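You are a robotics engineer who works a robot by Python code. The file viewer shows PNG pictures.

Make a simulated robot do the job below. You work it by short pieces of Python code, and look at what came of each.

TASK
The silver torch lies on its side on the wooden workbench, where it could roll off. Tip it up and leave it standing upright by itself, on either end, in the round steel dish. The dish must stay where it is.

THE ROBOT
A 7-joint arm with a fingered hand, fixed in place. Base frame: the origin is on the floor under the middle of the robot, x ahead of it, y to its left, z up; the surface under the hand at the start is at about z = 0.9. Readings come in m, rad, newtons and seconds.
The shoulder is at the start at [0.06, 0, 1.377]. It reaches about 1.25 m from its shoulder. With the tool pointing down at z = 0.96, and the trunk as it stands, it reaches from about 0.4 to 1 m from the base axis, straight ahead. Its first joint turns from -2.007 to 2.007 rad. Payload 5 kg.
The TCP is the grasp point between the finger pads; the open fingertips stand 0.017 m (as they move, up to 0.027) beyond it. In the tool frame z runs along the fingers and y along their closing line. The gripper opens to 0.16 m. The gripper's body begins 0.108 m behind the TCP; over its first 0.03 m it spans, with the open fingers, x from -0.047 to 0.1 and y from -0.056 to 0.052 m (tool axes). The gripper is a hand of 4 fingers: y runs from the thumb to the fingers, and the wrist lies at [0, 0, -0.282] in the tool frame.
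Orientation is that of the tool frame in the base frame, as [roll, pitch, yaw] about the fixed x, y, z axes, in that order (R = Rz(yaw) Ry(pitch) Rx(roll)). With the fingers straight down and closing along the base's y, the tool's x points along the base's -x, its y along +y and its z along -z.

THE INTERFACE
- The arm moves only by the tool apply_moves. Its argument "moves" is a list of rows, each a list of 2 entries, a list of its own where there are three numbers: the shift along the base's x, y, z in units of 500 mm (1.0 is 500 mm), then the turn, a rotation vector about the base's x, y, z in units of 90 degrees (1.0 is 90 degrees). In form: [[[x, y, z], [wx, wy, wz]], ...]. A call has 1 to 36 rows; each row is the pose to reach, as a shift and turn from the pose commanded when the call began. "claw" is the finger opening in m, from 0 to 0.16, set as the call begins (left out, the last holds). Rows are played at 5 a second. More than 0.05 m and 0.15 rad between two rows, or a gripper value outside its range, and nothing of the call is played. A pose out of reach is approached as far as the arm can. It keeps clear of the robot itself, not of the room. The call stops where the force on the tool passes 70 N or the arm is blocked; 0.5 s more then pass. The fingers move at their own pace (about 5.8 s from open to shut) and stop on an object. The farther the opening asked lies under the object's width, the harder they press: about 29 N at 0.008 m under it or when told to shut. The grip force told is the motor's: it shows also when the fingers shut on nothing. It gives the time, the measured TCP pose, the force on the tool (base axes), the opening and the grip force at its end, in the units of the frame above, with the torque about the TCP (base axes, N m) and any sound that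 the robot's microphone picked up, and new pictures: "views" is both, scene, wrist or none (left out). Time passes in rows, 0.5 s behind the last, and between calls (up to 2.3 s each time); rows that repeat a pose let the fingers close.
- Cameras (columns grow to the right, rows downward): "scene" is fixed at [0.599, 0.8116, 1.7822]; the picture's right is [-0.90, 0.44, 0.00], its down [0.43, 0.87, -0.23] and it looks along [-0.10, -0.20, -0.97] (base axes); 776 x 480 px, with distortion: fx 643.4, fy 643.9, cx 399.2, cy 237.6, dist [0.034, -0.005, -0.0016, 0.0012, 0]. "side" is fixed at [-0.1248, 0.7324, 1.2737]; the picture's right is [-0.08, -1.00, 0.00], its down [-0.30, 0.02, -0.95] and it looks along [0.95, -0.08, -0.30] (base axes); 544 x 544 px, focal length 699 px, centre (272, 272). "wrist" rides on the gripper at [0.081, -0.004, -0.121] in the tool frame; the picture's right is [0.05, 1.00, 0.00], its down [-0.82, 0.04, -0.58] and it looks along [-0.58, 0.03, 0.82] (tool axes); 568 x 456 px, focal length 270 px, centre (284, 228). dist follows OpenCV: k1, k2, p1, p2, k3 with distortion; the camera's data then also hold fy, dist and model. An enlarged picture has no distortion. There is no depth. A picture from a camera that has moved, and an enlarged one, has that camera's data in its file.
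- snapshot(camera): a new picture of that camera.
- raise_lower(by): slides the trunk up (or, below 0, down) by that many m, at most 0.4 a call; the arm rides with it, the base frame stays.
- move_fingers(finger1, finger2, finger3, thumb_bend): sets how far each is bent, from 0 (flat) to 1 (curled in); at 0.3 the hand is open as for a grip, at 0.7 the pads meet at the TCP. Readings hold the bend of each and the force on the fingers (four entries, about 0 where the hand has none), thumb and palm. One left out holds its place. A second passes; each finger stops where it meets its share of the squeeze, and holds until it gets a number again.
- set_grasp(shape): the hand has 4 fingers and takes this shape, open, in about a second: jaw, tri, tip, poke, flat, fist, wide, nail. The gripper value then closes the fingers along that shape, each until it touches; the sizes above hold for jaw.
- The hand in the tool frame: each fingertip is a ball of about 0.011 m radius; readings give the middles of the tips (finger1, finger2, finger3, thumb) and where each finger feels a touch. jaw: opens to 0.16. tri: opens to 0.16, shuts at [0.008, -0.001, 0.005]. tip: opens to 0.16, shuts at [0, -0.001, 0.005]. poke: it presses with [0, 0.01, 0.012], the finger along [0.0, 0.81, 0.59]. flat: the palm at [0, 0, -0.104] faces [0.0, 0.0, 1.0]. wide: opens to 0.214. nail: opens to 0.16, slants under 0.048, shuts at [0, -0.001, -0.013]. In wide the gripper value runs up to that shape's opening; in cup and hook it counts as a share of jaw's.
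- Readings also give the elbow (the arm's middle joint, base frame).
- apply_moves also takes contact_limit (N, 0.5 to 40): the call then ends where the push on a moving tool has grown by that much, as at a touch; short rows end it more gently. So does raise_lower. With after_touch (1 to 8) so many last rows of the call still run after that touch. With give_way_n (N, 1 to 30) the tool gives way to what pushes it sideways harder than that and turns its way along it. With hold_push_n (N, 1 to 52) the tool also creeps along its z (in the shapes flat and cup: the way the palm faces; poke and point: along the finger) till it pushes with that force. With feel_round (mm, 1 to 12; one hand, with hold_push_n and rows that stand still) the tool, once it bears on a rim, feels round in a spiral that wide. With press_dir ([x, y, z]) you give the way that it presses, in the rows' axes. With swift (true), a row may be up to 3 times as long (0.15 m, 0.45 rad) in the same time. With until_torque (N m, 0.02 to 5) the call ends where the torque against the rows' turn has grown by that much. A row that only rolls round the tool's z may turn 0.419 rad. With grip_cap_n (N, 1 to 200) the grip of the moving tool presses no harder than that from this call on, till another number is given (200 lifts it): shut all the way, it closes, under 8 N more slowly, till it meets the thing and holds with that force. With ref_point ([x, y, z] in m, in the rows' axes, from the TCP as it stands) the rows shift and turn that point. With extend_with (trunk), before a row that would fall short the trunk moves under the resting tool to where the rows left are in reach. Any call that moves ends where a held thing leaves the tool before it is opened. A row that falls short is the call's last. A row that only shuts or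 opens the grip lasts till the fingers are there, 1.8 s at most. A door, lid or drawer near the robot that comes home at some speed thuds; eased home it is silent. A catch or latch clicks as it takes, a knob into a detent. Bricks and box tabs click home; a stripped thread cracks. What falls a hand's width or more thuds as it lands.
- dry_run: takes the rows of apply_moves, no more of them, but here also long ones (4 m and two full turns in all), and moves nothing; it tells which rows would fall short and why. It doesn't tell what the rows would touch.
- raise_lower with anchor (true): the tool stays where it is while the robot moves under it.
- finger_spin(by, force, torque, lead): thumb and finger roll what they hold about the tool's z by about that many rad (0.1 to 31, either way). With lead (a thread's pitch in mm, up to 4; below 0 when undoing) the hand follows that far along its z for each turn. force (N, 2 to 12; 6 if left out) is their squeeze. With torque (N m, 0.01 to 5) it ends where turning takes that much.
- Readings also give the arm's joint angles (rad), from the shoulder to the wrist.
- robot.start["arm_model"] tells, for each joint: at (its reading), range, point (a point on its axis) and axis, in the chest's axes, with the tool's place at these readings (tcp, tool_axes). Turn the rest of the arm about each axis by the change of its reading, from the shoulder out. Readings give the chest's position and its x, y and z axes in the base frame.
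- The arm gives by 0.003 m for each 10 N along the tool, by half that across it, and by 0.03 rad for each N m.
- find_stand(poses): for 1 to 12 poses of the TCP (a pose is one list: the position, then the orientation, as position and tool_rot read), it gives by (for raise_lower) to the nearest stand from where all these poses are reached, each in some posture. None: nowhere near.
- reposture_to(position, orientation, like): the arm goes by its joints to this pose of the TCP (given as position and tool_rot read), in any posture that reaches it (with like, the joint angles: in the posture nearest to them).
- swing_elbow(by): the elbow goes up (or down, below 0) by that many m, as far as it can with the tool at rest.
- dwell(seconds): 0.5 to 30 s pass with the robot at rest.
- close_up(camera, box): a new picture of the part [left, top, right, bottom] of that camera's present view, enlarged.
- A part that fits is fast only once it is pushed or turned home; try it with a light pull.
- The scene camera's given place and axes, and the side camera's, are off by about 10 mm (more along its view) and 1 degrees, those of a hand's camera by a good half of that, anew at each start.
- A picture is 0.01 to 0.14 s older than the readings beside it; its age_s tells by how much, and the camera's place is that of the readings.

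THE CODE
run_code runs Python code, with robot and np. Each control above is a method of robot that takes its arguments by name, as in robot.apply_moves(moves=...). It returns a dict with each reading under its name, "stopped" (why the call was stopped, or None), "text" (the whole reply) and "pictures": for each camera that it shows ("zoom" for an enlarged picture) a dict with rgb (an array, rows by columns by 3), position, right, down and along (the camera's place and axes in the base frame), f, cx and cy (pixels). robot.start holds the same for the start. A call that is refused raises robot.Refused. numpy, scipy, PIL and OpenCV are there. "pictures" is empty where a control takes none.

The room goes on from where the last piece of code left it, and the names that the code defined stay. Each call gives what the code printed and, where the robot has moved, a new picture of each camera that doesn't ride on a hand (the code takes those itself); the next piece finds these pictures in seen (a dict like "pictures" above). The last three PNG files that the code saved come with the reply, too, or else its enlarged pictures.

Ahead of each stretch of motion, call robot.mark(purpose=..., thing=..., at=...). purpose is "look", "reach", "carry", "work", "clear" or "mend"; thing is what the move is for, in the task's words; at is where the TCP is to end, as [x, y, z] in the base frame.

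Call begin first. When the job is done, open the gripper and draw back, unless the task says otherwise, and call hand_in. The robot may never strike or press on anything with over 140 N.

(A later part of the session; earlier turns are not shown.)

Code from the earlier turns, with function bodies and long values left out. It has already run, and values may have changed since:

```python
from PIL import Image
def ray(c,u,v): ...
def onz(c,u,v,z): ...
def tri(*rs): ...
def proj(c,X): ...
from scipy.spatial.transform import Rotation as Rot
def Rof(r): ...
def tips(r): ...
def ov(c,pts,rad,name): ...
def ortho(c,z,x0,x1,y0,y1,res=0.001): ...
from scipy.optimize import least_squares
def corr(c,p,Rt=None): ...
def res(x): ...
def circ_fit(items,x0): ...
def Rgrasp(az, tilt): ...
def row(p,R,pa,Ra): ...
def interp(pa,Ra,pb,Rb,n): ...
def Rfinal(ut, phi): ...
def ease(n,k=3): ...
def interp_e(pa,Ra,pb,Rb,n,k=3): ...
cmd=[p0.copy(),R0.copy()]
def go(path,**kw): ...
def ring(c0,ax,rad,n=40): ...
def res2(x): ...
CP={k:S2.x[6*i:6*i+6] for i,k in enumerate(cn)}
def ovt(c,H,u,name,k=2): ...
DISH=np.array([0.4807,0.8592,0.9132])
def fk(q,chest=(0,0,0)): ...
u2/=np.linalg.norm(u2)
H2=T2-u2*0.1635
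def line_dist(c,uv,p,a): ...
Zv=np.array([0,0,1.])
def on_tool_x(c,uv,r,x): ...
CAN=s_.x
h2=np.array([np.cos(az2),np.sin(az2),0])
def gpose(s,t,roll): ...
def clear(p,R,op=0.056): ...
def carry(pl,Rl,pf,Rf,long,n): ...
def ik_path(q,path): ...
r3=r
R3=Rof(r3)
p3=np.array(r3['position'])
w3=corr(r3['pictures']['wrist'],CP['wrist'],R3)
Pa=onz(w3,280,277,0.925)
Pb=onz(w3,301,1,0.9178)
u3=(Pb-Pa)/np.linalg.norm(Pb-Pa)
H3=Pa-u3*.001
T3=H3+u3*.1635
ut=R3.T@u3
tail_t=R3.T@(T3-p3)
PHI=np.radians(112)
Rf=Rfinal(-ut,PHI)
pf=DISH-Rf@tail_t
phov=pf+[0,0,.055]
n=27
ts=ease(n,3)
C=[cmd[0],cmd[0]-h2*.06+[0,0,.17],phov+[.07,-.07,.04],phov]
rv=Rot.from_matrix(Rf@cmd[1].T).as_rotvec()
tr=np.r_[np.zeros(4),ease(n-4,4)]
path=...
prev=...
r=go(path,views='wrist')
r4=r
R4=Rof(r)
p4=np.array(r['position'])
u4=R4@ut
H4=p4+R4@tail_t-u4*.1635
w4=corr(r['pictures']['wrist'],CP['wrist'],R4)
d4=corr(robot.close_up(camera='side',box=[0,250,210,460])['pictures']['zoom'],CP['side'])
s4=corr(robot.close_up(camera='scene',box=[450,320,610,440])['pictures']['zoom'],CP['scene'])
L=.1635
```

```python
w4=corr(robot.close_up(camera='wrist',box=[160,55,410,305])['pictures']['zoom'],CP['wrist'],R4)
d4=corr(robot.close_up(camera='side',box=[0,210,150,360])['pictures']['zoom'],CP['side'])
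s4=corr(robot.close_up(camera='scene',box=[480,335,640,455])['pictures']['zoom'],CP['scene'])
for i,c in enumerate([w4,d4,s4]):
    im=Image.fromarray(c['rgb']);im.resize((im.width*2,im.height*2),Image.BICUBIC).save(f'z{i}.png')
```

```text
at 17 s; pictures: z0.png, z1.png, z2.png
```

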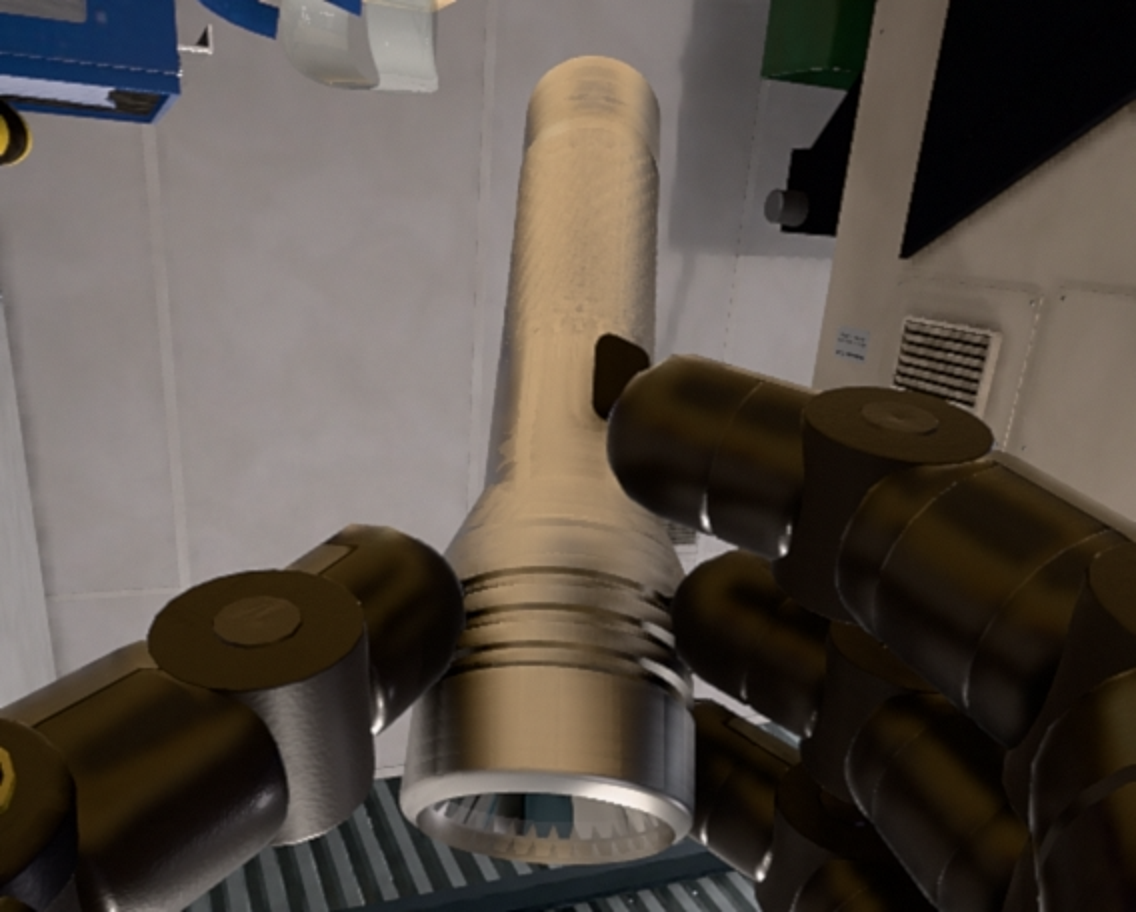

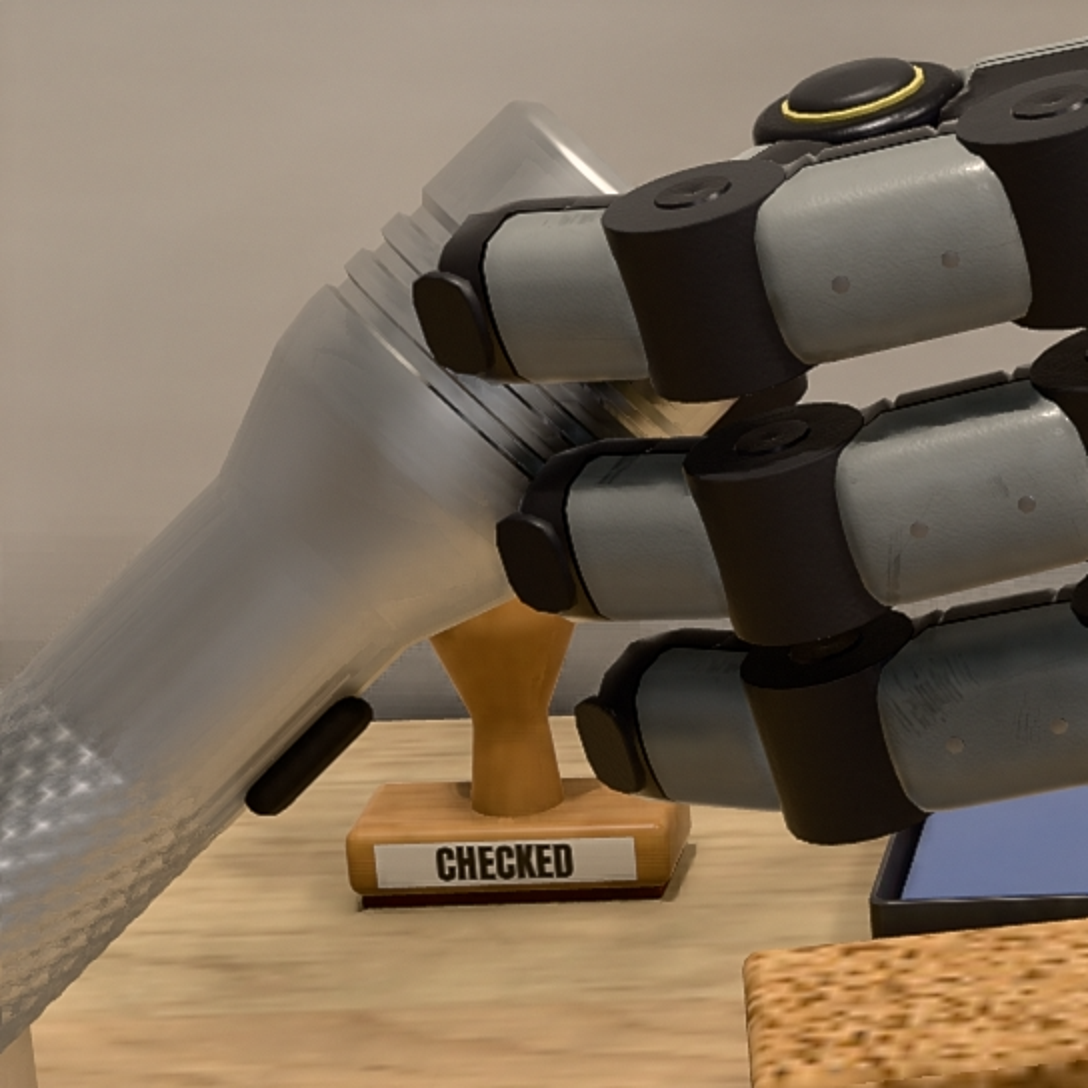

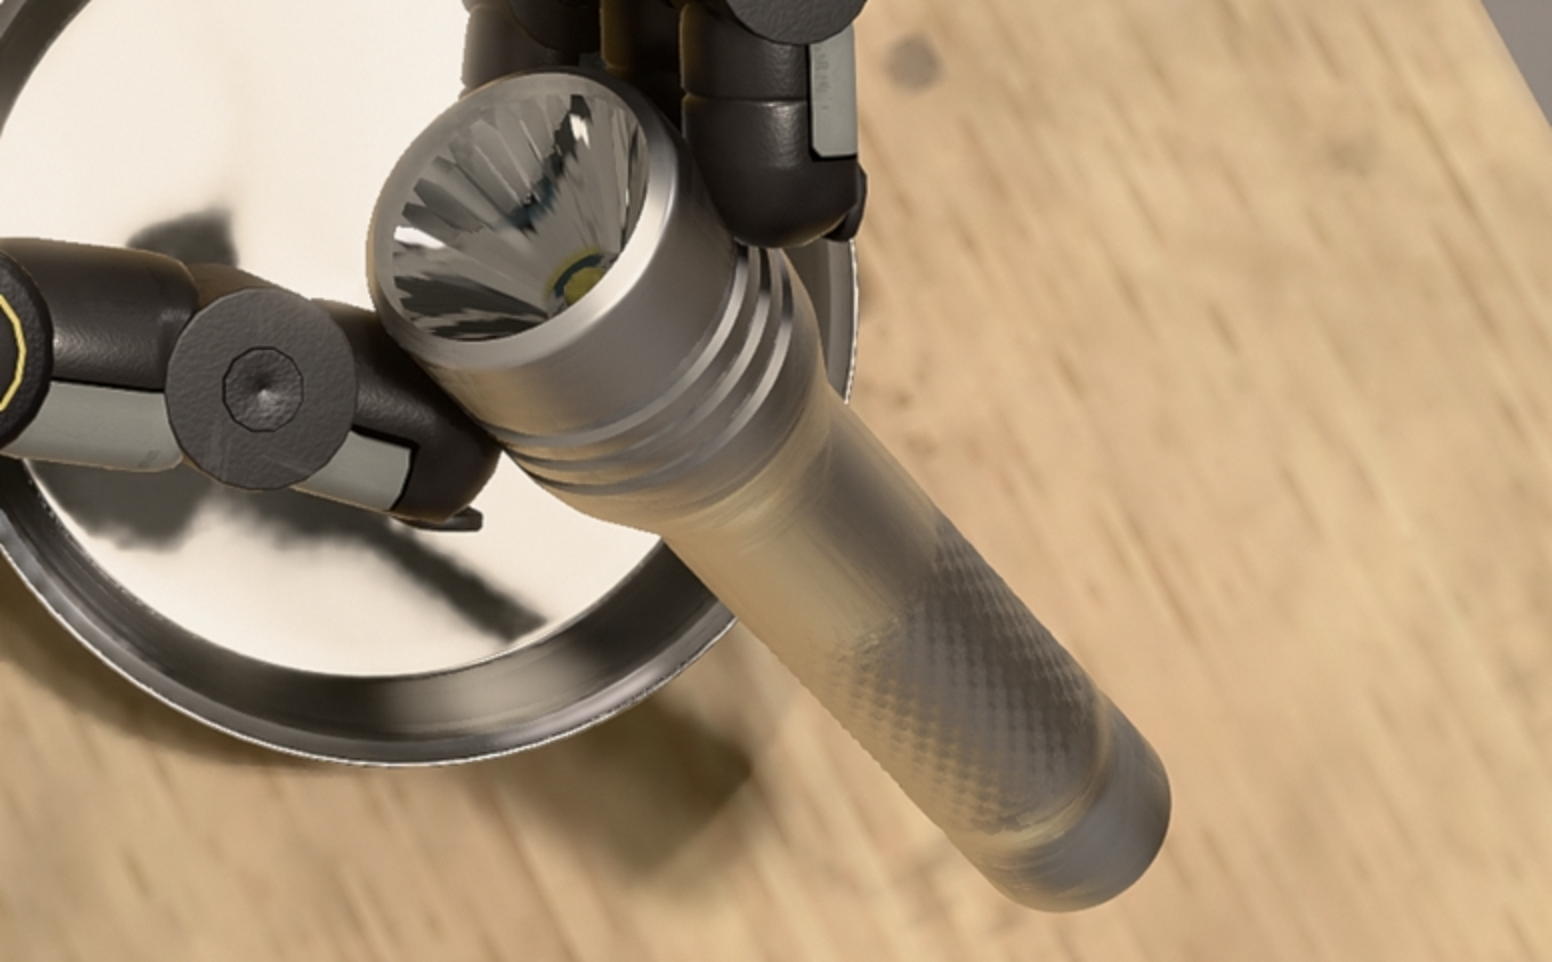

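```python
def fit_torch(barrel,head,centers,H0,u0):
    def un(p):
        uu=Rot.from_rotvec(p[3:6]).apply(u0);return p[:3],uu
    def f(p):
        Hh,uu=un(p)
        r=[(line_dist(c,np.array(uv)/2,Hh,uu)-p[6])*1e3 for c,uv in barrel]
        r+=[(line_dist(c,np.array(uv)/2,Hh,uu)-p[7])*1e3 for c,uv in head]
        for c,uv,s in centers:
            o,d=ray(c,uv[0]/2,uv[1]/2);r+=list(np.cross(Hh+uu*s-o,d)*1e3)
        return np.r_[r,p[3:6]@u0*100,(p[6]-.0155)*1e3,(p[7]-.0216)*1e3]
    s=least_squares(f,np.r_[H0,0,0,0,.0155,.0216],x_scale=.01);print('res',s.fun.round(1),s.x[6:]);return un(s.x)
Hc,e=tri(ray(w4,547/2,826/2),ray(s4,517/2,212/2));print(Hc,e)
ug=R4@np.array([np.cos(np.radians(53)),0,np.sin(np.radians(53))])
H4,u4=fit_torch([(w4,(520,180)),(w4,(659,180)),(w4,(494,430)),(w4,(655,330)),(d4,(200,496)),(d4,(30,665)),(d4,(230,826)),(d4,(30,1022)),(s4,(690,567)),(s4,(920,802)),(s4,(870,432)),(s4,(1070,655))],
 [(w4,(408,740)),(w4,(694,760)),(d4,(465,145))],[(w4,(547,826),0),(s4,(517,212),0)],Hc,ug)
print(H4,u4,np.degrees(np.arccos(-u4[2])));ut=R4.T@u4;Ht=R4.T@(H4-p4);print(ut,Ht)
for tp in r4['fingertips']:
    v=np.array(tp)-Ht;s=v@ut;print(round(s,4),v-s*ut,np.linalg.norm(v-s*ut))
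ovt(w4,H4,u4,'z0.png',1);ovt(d4,H4,u4,'z1.png',1);ovt(s4,H4,u4,'z2.png',1)
```

```text
[0.4869 0.8485 1.1241] [0.0006, 0.0006]
res [-0.4  0.5 -0.8  0.3  0.1  0.   0.1 -0.3  0.9  0.2 -0.7 -0.5 -0.3  0.4
  0.2  0.1 -0.2  0.4  0.2 -0.7 -0.1  0.  -0.8  0.3] [0.0147 0.0219]
[0.4868 0.8485 1.1243] [-0.2996  0.7029 -0.6452] 49.821230238595724
[0.4687 0.0273 0.8829] [-0.0257  0.0005 -0.0149]
0.0424 [ 0.0367  0.0143 -0.0199] 0.04418171436263802
0.0316 [ 0.011   0.0261 -0.0067] 0.029124982768458513
0.0166 [-0.0125  0.0249  0.0058] 0.028487672276726786
0.0265 [ 0.0132 -0.0268 -0.0062] 0.030534809035025024
at 17 s; pictures: z0.png, z1.png, z2.png
```

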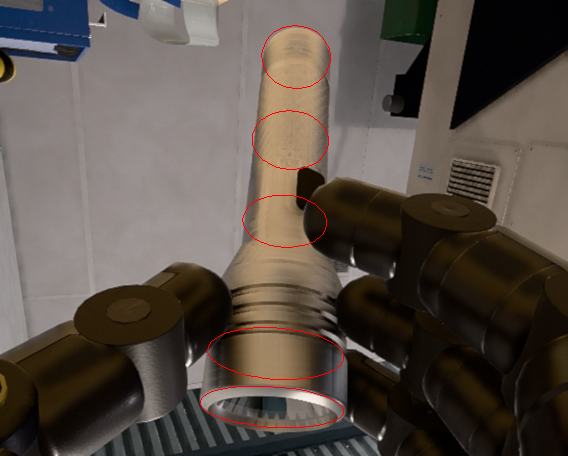

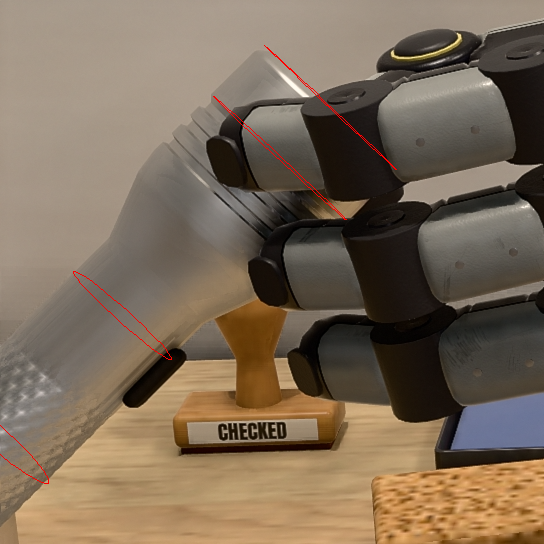

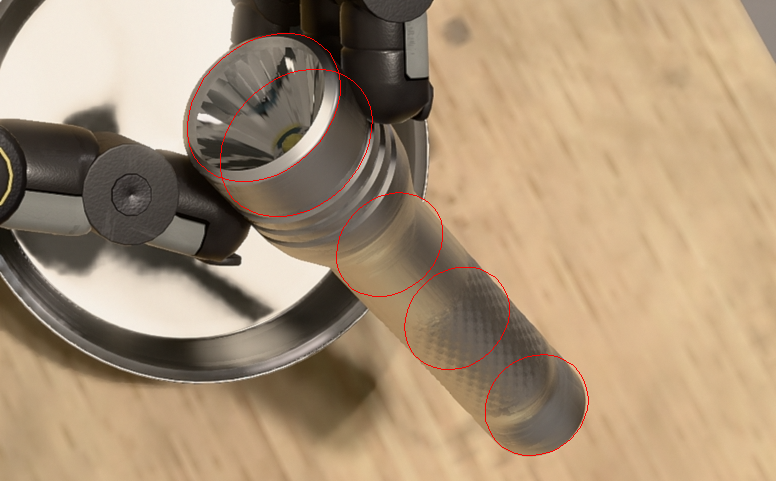

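```python
def align(a,b):
    v=np.cross(a,b);s=np.linalg.norm(v);return Rot.from_rotvec(v/s*np.arctan2(s,a@b)).as_matrix()
tail_t=Ht+ut*L
dR=align(u4,-Zv);Rf=dR@R4;pf=DISH-Rf@tail_t
path=interp_e(cmd[0],cmd[1],cmd[0]+(pf+[0,0,.025]-p4),dR@cmd[1],11,3)
for p,R in path:
    tl=p+R@tail_t;print(np.linalg.norm(tl[:2]-DISH[:2]).round(3),tl[2].round(3),end=' | ')
dr=robot.dry_run(moves=[row(a,b,*cmd) for a,b in path]);print(dr['text'])
assert dr['text'].startswith('every row')
robot.mark(purpose='mend',thing='silver torch',at=[float(v) for v in path[-1][0]])
r=go(path);r5=r;R5=Rof(r);p5=np.array(r['position']);u5=R5@ut;H5=p5+R5@Ht
w5=corr(robot.close_up(camera='wrist',box=[160,55,410,305])['pictures']['zoom'],CP['wrist'],R5)
d5=corr(robot.close_up(camera='side',box=[0,245,240,485])['pictures']['zoom'],CP['side'])
s5=corr(robot.close_up(camera='scene',box=[440,310,600,440])['pictures']['zoom'],CP['scene'])
ovt(w5,H5,u5,'z0.png');ovt(d5,H5,u5,'z1.png');ovt(s5,H5,u5,'z2.png');print(H5,u5)
```

```text
0.109 1.015 | 0.102 1.006 | 0.092 0.994 | 0.081 0.983 | 0.069 0.972 | 0.056 0.963 | 0.042 0.955 | 0.028 0.948 | 0.014 0.943 | 0.004 0.939 | 0.001 0.938 | would fall short: row 9, 10, 11 (row 9: joint 7 at its end (1 is at the shoulder); short by 0.002 m and 0.07 rad; another posture of the arm reaches the last pose; with extend_with the robot looks for a place from which the rows are in reach)
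fingertips at the last pose, as now bent (base frame): [[0.484, 0.815, 1.059], [0.462, 0.836, 1.07], [0.453, 0.861, 1.084], [0.512, 0.855, 1.074]]
Traceback (most recent call last):
  File "code25", line 9, in <module>
    assert dr['text'].startswith('every row')
           ~~~~~~~~~~~~~~~~~~~~~^^^^^^^^^^^^^
AssertionError
at 17 s; pictures: scene, side
```

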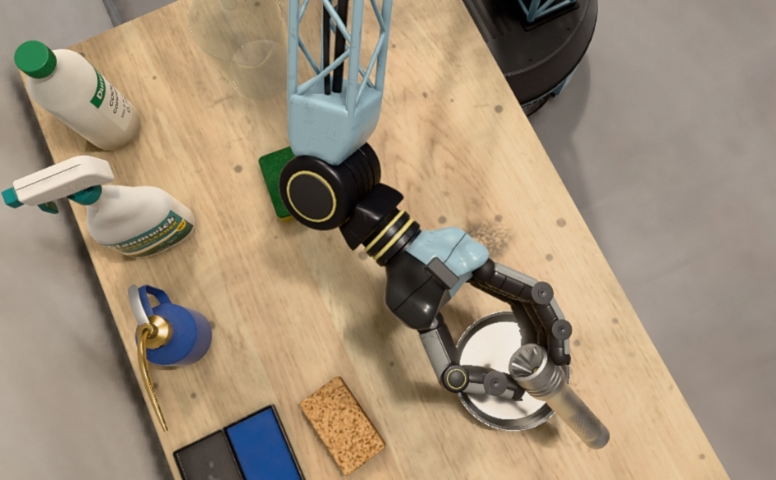

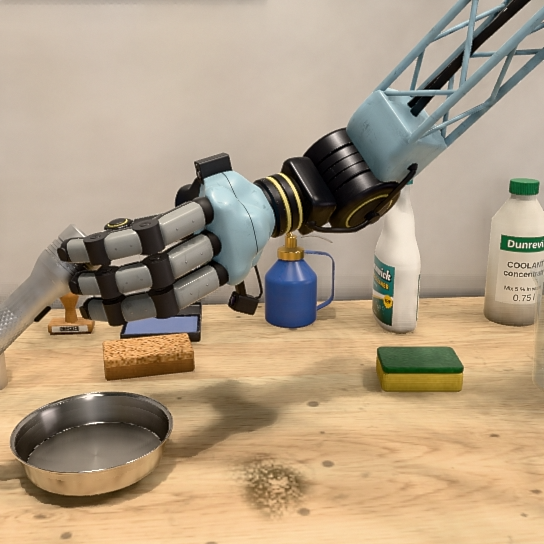

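```python
for yaw in [20,30,40,50]:
    dR=Rot.from_rotvec(Zv*np.radians(yaw)).as_matrix()@align(u4,-Zv);Rf=dR@R4;pf=DISH-Rf@tail_t
    path=interp_e(cmd[0],cmd[1],cmd[0]+(pf+[0,0,.025]-p4),dR@cmd[1],11,3)
    full=path+[(pf,Rf),(pf+[0,0,.05],Rf),(pf+[-.02,-.08,.13],Rf)]
    print(yaw,robot.dry_run(moves=[row(a,b,*cmd) for a,b in full])['text'].split('\n')[0])
    for q,el,wr,e in ik_path(r4['joint angles'],full)[-4:]: print('  ',q.round(2),wr.round(3),round(e,4))
```

```text
20 every row is in reach
   [-1.15  1.12 -0.51  0.82  0.98  1.3   3.  ] [0.58  0.747 1.325] 0.016
   [-1.15  1.13 -0.5   0.84  0.99  1.26  2.99] [0.578 0.747 1.3  ] 0.0
   [-1.18  1.11 -0.59  0.8   1.04  1.35  3.  ] [0.578 0.747 1.35 ] 0.0204
   [-1.25  0.87 -0.64  1.13  1.    1.34  2.91] [0.558 0.667 1.43 ] 0.0
30 every row is in reach
   [-1.06  1.19 -0.34  0.62  0.82  1.41  2.98] [0.597 0.766 1.325] 0.0
   [-1.06  1.2  -0.34  0.65  0.82  1.37  2.95] [0.596 0.766 1.3  ] 0.0
   [-1.06  1.17 -0.34  0.6   0.81  1.43  3.  ] [0.596 0.766 1.35 ] 0.0
   [-1.1   0.88 -0.37  1.01  0.79  1.37  2.87] [0.576 0.686 1.43 ] 0.0
40 would fall short: row 13 (row 13: joint 7 at its end (1 is at the shoulder); short by 0.011 m and 0.0 rad; another posture of the arm reaches the last pose; with extend_with the robot looks for a place from which the rows are in reach)
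   [-0.98  1.42 -0.33  0.12  0.81  1.66  3.  ] [0.61  0.785 1.325] 0.0033
   [-0.98  1.43 -0.33  0.14  0.81  1.63  2.99] [0.61  0.787 1.3  ] 0.0
   [-0.98  1.38 -0.33  0.14  0.81  1.67  3.  ] [0.607 0.783 1.35 ] 0.0069
   [-0.65  2.46 -0.15  0.03  1.    2.01  3.  ] [0.552 0.381 0.496] 1.5148
50 would fall short: row 9, 10, 11, 12, 13, 14 (row 9: the arm is stretched; short by 0.001 m and 0.07 rad; another posture of the arm reaches the last pose; with extend_with the robot looks for a place from which the rows are in reach)
   [-1.    1.37 -0.34  0.23  0.8   1.7   2.81] [0.607 0.787 1.322] 0.0277
   [-1.    1.39 -0.34  0.23  0.8   1.67  2.8 ] [0.607 0.789 1.3  ] 0.0249
   [-1.    1.35 -0.34  0.23  0.8   1.71  2.82] [0.605 0.785 1.344] 0.0299
   [-1.05  1.04 -0.37  0.7   0.76  1.64  2.67] [0.6   0.731 1.43 ] 0.0
at 17 s; pictures: scene, side
```

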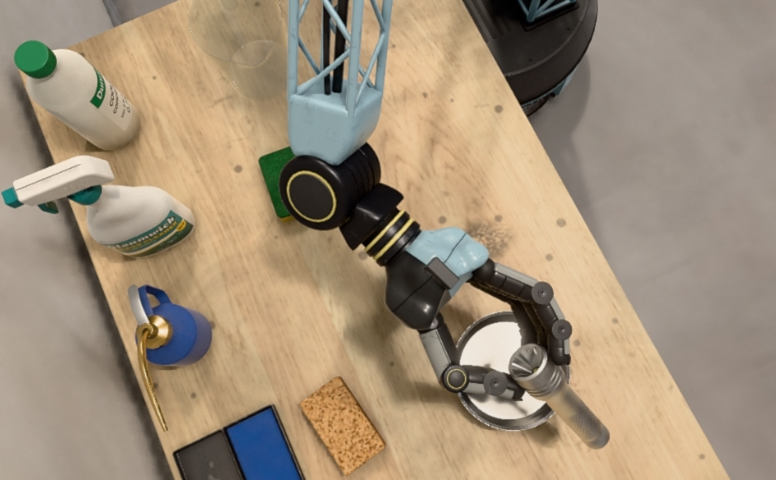

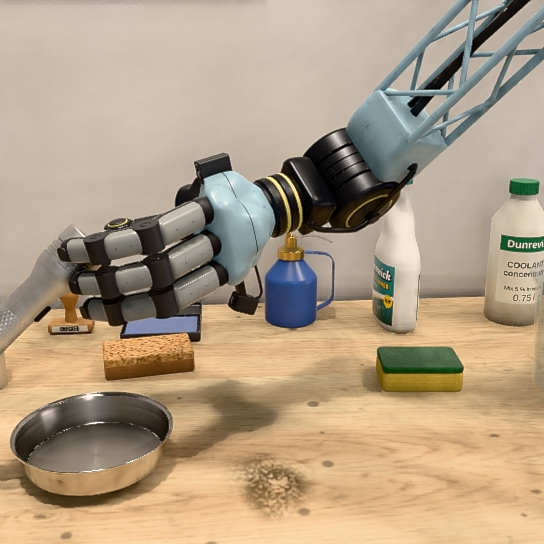

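```python
for off in [0.0,0.012]:
  for yaw in [28,33,38]:
    spot=DISH-off*np.array([.57,.82,0])
    dR=Rot.from_rotvec(Zv*np.radians(yaw)).as_matrix()@align(u4,-Zv);Rf=dR@R4;pf=spot-Rf@tail_t
    path=interp_e(cmd[0],cmd[1],cmd[0]+(pf+[0,0,.025]-p4),dR@cmd[1],12,3)
    full=path+[(pf,Rf)]
    t=[]
    for rvv in [[0,0,0],[.06,0,0],[-.06,0,0],[0,.06,0],[0,-.06,0],[0,0,-.15]]:
        t.append(robot.dry_run(moves=[row(a,b,*cmd) for a,b in path+[(pf,Rot.from_rotvec(rvv).as_matrix()@Rf)]])['text'][:9])
    print(off,yaw,t)
    for q,el,wr,e in ik_path(r4['joint angles'],full)[-2:]: print('  ',q.round(2),wr.round(3),round(e,4))
```

```text
0.0 28 ['every row', 'every row', 'every row', 'every row', 'every row', 'every row']
   [-1.07  1.17 -0.34  0.66  0.82  1.37  2.99] [0.594 0.762 1.325] 0.0
   [-1.07  1.18 -0.34  0.69  0.83  1.33  2.96] [0.592 0.762 1.3  ] 0.0
0.0 33 ['every row', 'every row', 'every row', 'every row', 'every row', 'every row']
   [-1.04  1.23 -0.34  0.53  0.81  1.46  2.96] [0.602 0.772 1.325] 0.0
   [-1.05  1.24 -0.33  0.57  0.81  1.42  2.93] [0.6   0.772 1.3  ] 0.0
0.0 38 ['every row', 'every row', 'would fal', 'every row', 'every row', 'every row']
   [-1.01  1.33 -0.33  0.31  0.81  1.58  2.97] [0.609 0.783 1.325] 0.0
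   [-1.02  1.32 -0.33  0.39  0.81  1.52  2.92] [0.607 0.783 1.3  ] 0.0
0.012 28 ['every row', 'every row', 'every row', 'every row', 'every row', 'every row']
   [-1.08  1.12 -0.34  0.76  0.82  1.34  2.95] [0.587 0.752 1.325] 0.0
   [-1.08  1.14 -0.33  0.78  0.83  1.3   2.93] [0.585 0.752 1.3  ] 0.0
0.012 33 ['every row', 'every row', 'every row', 'every row', 'every row', 'every row']
   [-1.06  1.17 -0.33  0.65  0.81  1.42  2.92] [0.595 0.762 1.325] 0.0
   [-1.06  1.18 -0.33  0.68  0.81  1.38  2.89] [0.593 0.762 1.3  ] 0.0
0.012 38 ['every row', 'every row', 'every row', 'every row', 'every row', 'every row']
   [-1.04  1.23 -0.33  0.52  0.8   1.5   2.89] [0.602 0.773 1.325] 0.0
   [-1.05  1.24 -0.32  0.56  0.8   1.46  2.86] [0.601 0.773 1.3  ] 0.0
at 17 s; pictures: scene, side
```

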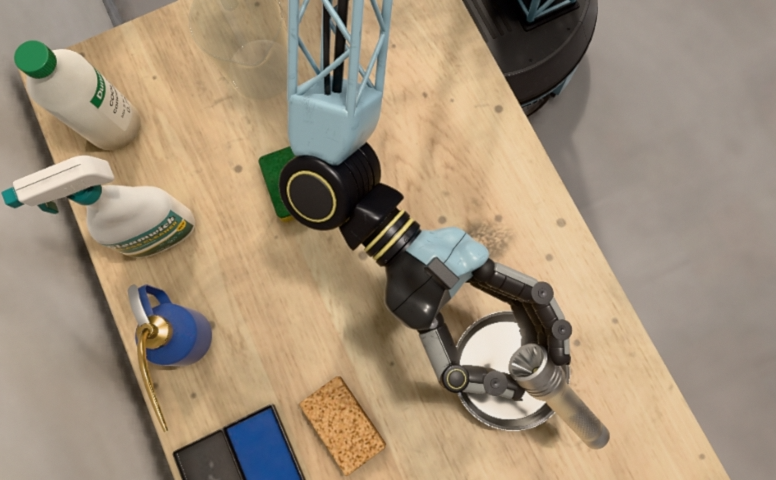

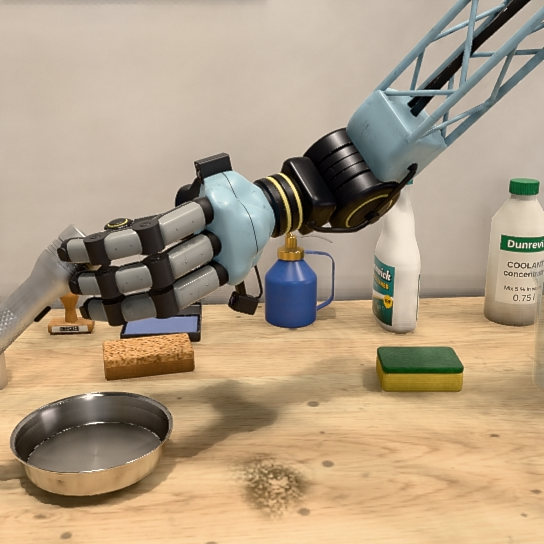

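```python
spot=DISH-0.010*np.array([.57,.82,0])
dR=Rot.from_rotvec(Zv*np.radians(33)).as_matrix()@align(u4,-Zv);Rf=dR@R4;pf=spot-Rf@tail_t
path=interp_e(cmd[0],cmd[1],cmd[0]+(pf+[0,0,.022]-p4),dR@cmd[1],12,3)
print([(np.linalg.norm((p+R@tail_t-DISH)[:2]).round(3).item(),(p+R@tail_t)[2].round(3).item()) for p,R in path])
robot.mark(purpose='mend',thing='silver torch',at=[float(v) for v in path[-1][0]])
r=go(path);r5=r;R5=Rof(r);p5=np.array(r['position']);u5=R5@ut;H5=p5+R5@Ht
w5=corr(robot.close_up(camera='wrist',box=[160,55,410,305])['pictures']['zoom'],CP['wrist'],R5)
d5=corr(robot.close_up(camera='side',box=[0,235,240,475])['pictures']['zoom'],CP['side'])
s5=corr(robot.close_up(camera='scene',box=[440,310,600,440])['pictures']['zoom'],CP['scene'])
ovt(w5,H5,u5,'z0.png');ovt(d5,H5,u5,'z1.png');ovt(s5,H5,u5,'z2.png');print(H5,u5)
```

```text
[(0.109, 1.015), (0.103, 1.007), (0.094, 0.996), (0.084, 0.985), (0.073, 0.975), (0.061, 0.966), (0.049, 0.958), (0.037, 0.951), (0.025, 0.944), (0.014, 0.939), (0.01, 0.936), (0.011, 0.935)]
time_s: 19.8
position: [0.4892, 0.8432, 1.0727]
tool_rot: [-3.116, 0.488, -0.578]
ft_force: [0.5, -0.1, -2.9]
torque: [0.03, -0.02, 0.02]
gripper_width: 0.0309
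grasp_force: 22.3
shape: jaw
bend: [0.69, 0.62, 0.62, 0.62]
finger forces: [0.0, 8.3, 9.2, 0.0, 15.7, 0.0]
fingertips: [[0.0309, 0.016, 0.0026], [-0.0002, 0.0265, 0.0057], [-0.0304, 0.0259, 0.0056], [-0.0001, -0.0256, 0.0023]]
touch: [-, [-0.0041, 0.0213, 0.0086], [-0.0268, 0.0191, 0.0051], [-0.0039, -0.017, 0.0043]]
joint angles: [-1.054, 1.173, -0.316, 0.644, 0.792, 1.414, 2.922]
elbow: [0.3083, 0.4058, 1.3804]
joints allow a turn about the tool's z of: [0.0, -6.109]
trunk travel left (down, up): [-0.582, 0.408]
chest position: [0.0009, 0.0005, 1.2271]
chest axes: [[1.0, 0.0, -0.0001], [0.0, 1.0, -0.0005], [0.0001, 0.0005, 1.0]]
[0.4755 0.851  1.0979] [-0.0027 -0.0038 -1.    ]
at 20 s; pictures: scene, side, z0.png, z1.png, z2.png
```

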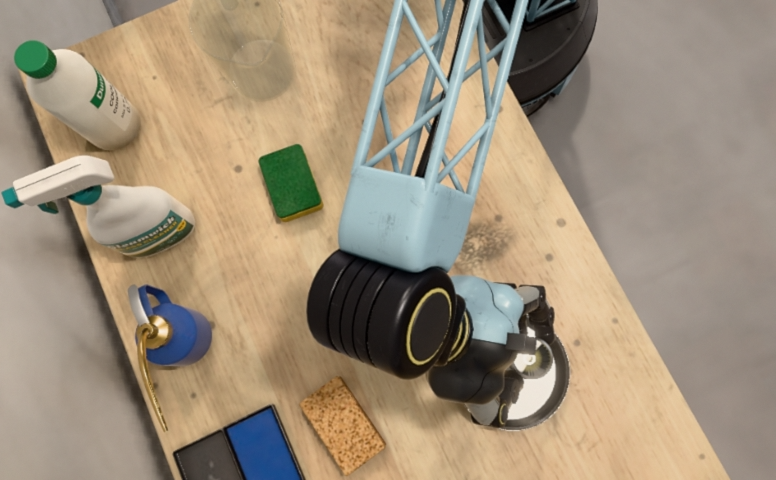

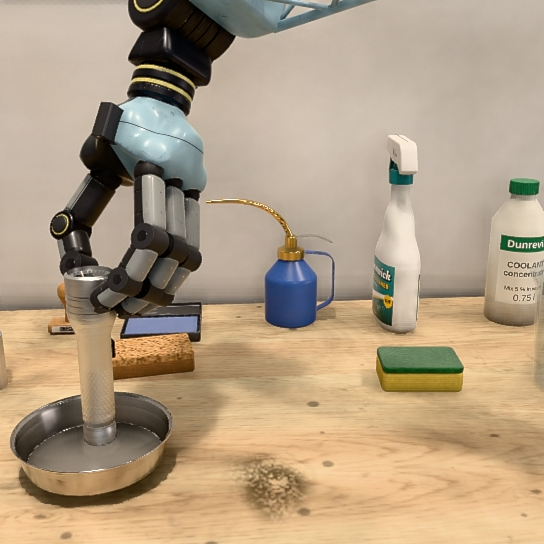

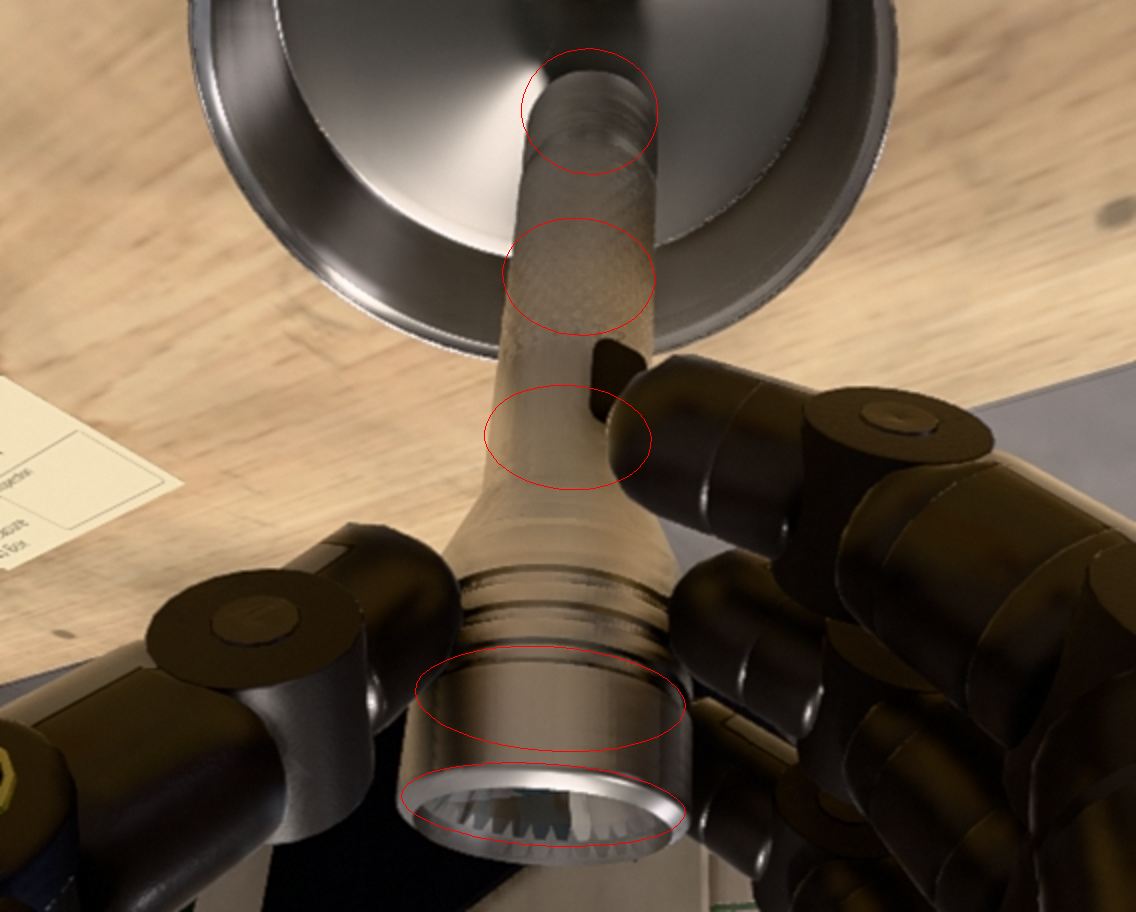

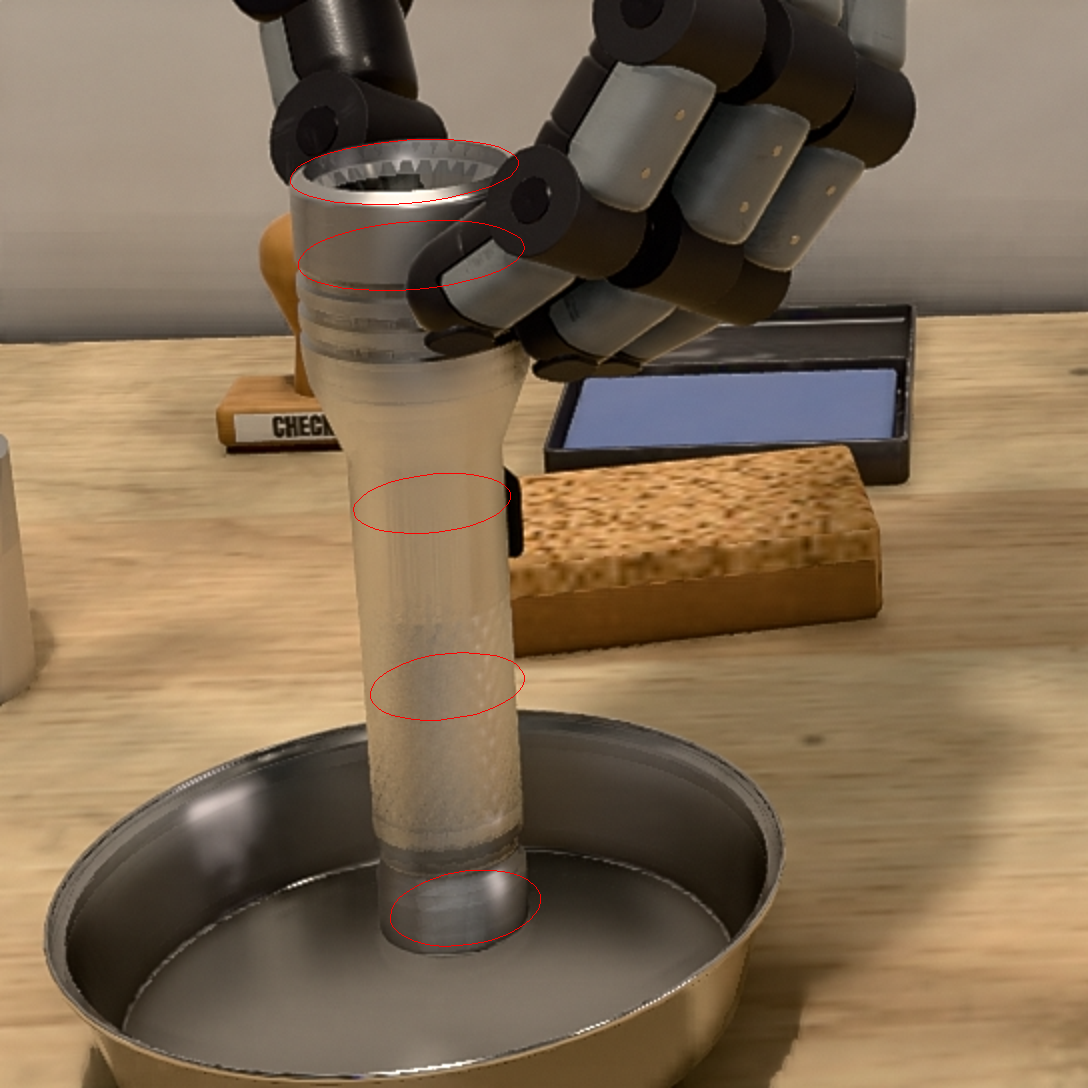

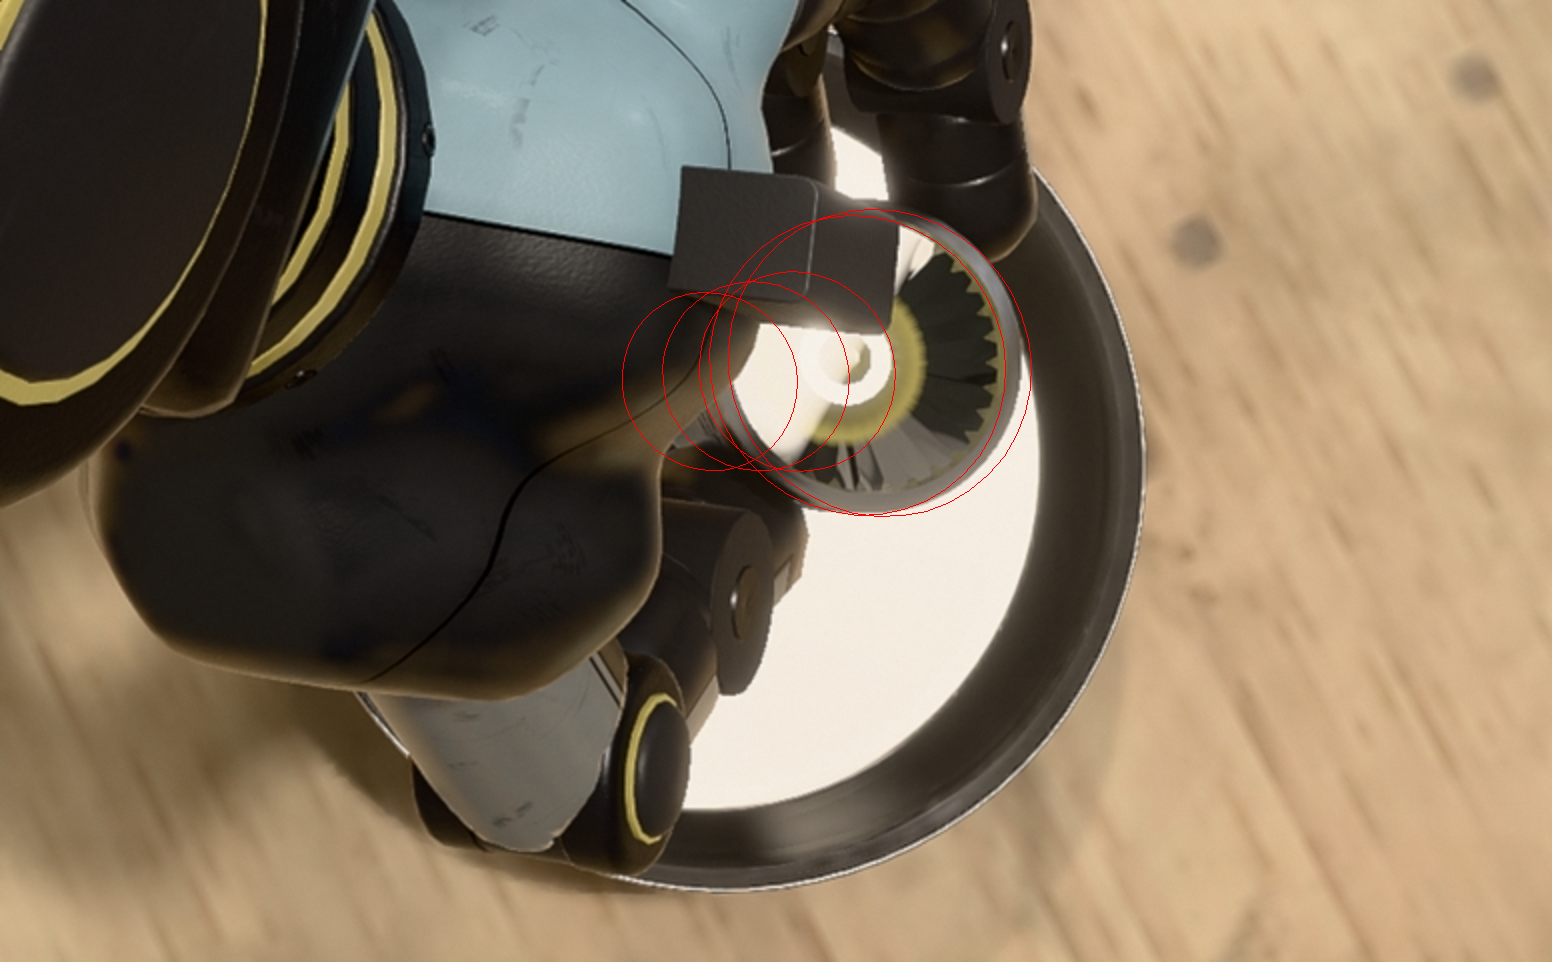

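```python
H5b,u5b=fit_torch([(w5,(517,200)),(w5,(657,200)),(w5,(491,430)),(w5,(653,330)),(d5,(351,480)),(d5,(362,660)),(d5,(373,820)),(d5,(511,600)),(d5,(522,810))],
 [(w5,(404,740)),(w5,(692,760)),(d5,(293,240))],[(w5,(543,822),0),(d5,(404,168),0),(s5,(873,360),0),(w5,(591,131),L-.003),(d5,(455,916),L-.003)],H5,u5)
print(H5b,u5b,np.degrees(np.arccos(-u5b[2])),H5b+u5b*L)
ovt(w5,H5b,u5b,'z0.png');ovt(d5,H5b,u5b,'z1.png')
```

```text
res [ 0.   0.3 -0.3  0.  -0.4 -0.   0.1 -0.1 -0.3  0.1  0.2  0.   0.5  0.7
  0.   0.   0.7  0.5 -0.3 -0.6  0.  -0.  -0.2 -0.1  0.  -0.   0.1  0.
 -0.7  0.3] [0.0148 0.0219]
[0.4759 0.8507 1.0981] [-0.0275  0.008  -0.9996] 1.6441651952791898 [0.4714 0.852  0.9346]
at 20 s; pictures: z0.png, z1.png
```

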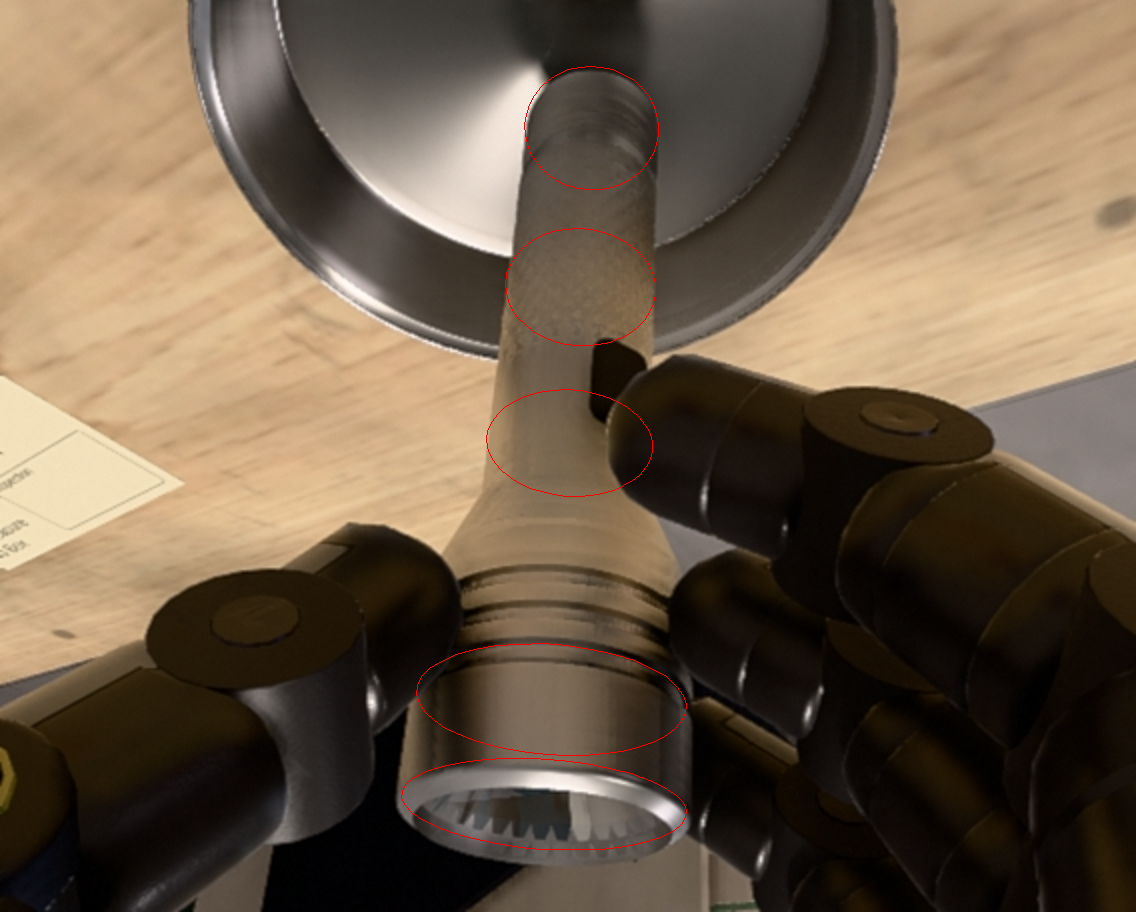

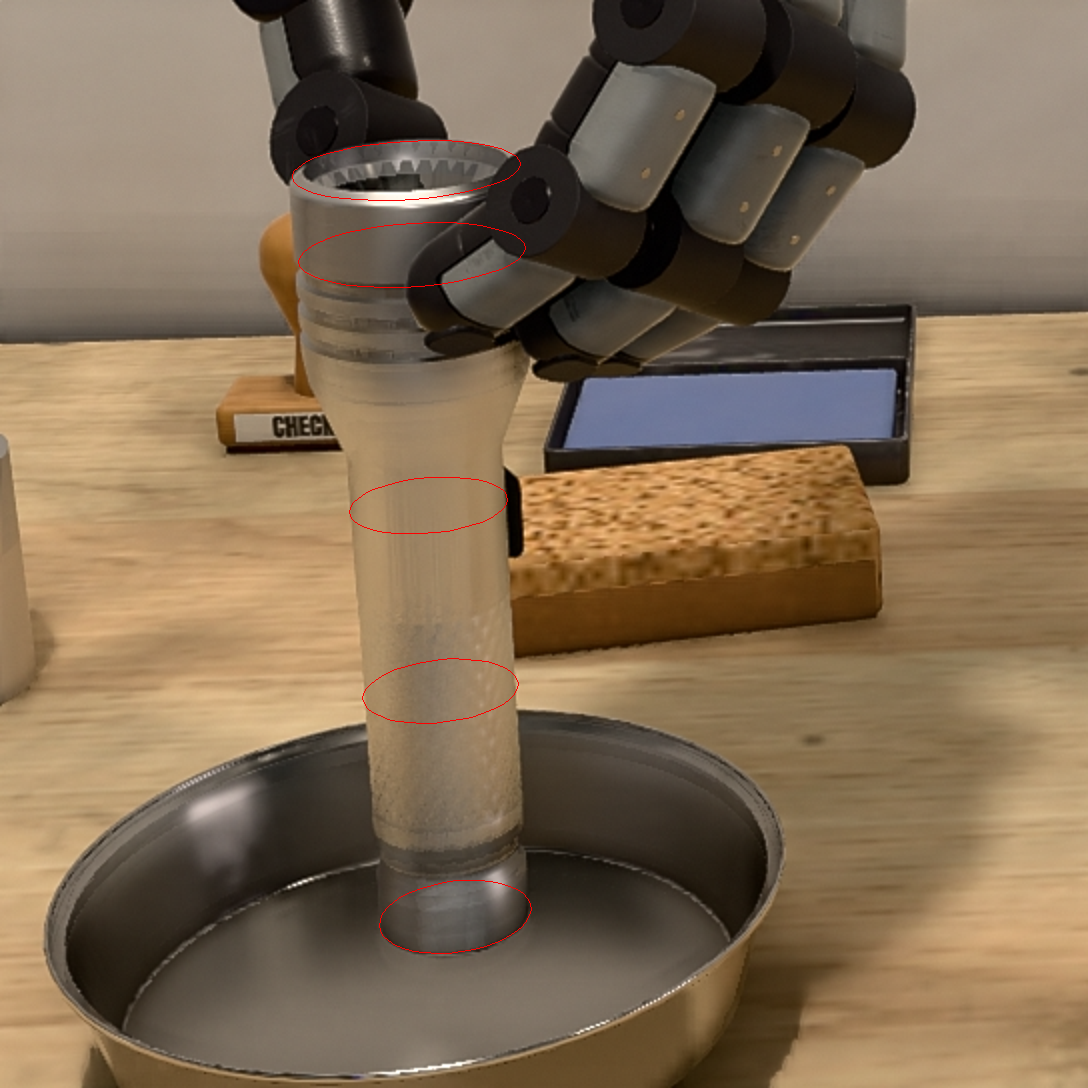

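```python
ut=R5.T@u5b;Ht=R5.T@(H5b-p5);tail_t=Ht+ut*L
dR=align(u5b,-Zv);rv=Rot.from_matrix(dR).as_rotvec()
gap=(p5+dR@R5@tail_t)[2]-DISH[2];print(gap)
dz=np.r_[.005,.010,.0145,.0175,.019,.019+.0007*np.arange(1,16)]
path=[(cmd[0]-Zv*d,Rot.from_rotvec(rv*min(1,(i+1)/3)).as_matrix()@cmd[1]) for i,d in enumerate(dz)]
dr=robot.dry_run(moves=[row(a,b,*cmd) for a,b in path]);assert dr['text'].startswith('every row'),dr['text']
robot.mark(purpose='carry',thing='silver torch',at=[float(v) for v in p5-Zv*gap])
r=go(path,contact_limit=2.5);r6=r;R6=Rof(r);p6=np.array(r['position']);u6=R6@ut;H6=p6+R6@Ht
w6=corr(robot.close_up(camera='wrist',box=[160,55,410,305])['pictures']['zoom'],CP['wrist'],R6)
d6=corr(robot.close_up(camera='side',box=[0,255,240,495])['pictures']['zoom'],CP['side'])
ovt(w6,H6,u6,'z0.png');ovt(d6,H6,u6,'z1.png');print(H6,u6,H6+u6*L)
Image.fromarray(robot.close_up(camera='side',box=[55,400,145,490])['pictures']['zoom']['rgb']).save('z2.png')
```

```text
0.020926492038718214
time_s: 21.6
position: [0.4895, 0.8432, 1.056]
tool_rot: [-3.107, 0.457, -0.578]
ft_force: [0.4, -1.4, -0.6]
torque: [-0.02, -0.03, -0.02]
gripper_width: 0.0309
grasp_force: 22.2
shape: jaw
bend: [0.69, 0.62, 0.62, 0.62]
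finger forces: [0.0, 8.4, 9.4, 0.1, 15.9, 0.0]
fingertips: [[0.0309, 0.016, 0.0026], [-0.0002, 0.0265, 0.0057], [-0.0304, 0.0259, 0.0056], [-0.0001, -0.0256, 0.0023]]
touch: [-, [-0.0043, 0.021, 0.0084], [-0.0263, 0.019, 0.0059], [-0.0041, -0.0171, 0.0055]]
joint angles: [-1.07, 1.175, -0.326, 0.677, 0.777, 1.374, 2.911]
elbow: [0.3022, 0.4121, 1.3821]
joints allow a turn about the tool's z of: [0.175, -6.283]
trunk travel left (down, up): [-0.581, 0.409]
chest position: [0.0009, 0.0004, 1.2271]
chest axes: [[1.0, 0.0, -0.0001], [0.0, 1.0, -0.0005], [0.0001, 0.0005, 1.0]]
stopped in row 7: the force on the tool changed by as much as was asked; the commanded pose now lies on the row's line, as far along as the tool got
[0.4754 0.851  1.0809] [ 0.0028 -0.0021 -1.    ] [0.4759 0.8506 0.9174]
at 22 s; pictures: scene, side, z0.png, z1.png, z2.png
```

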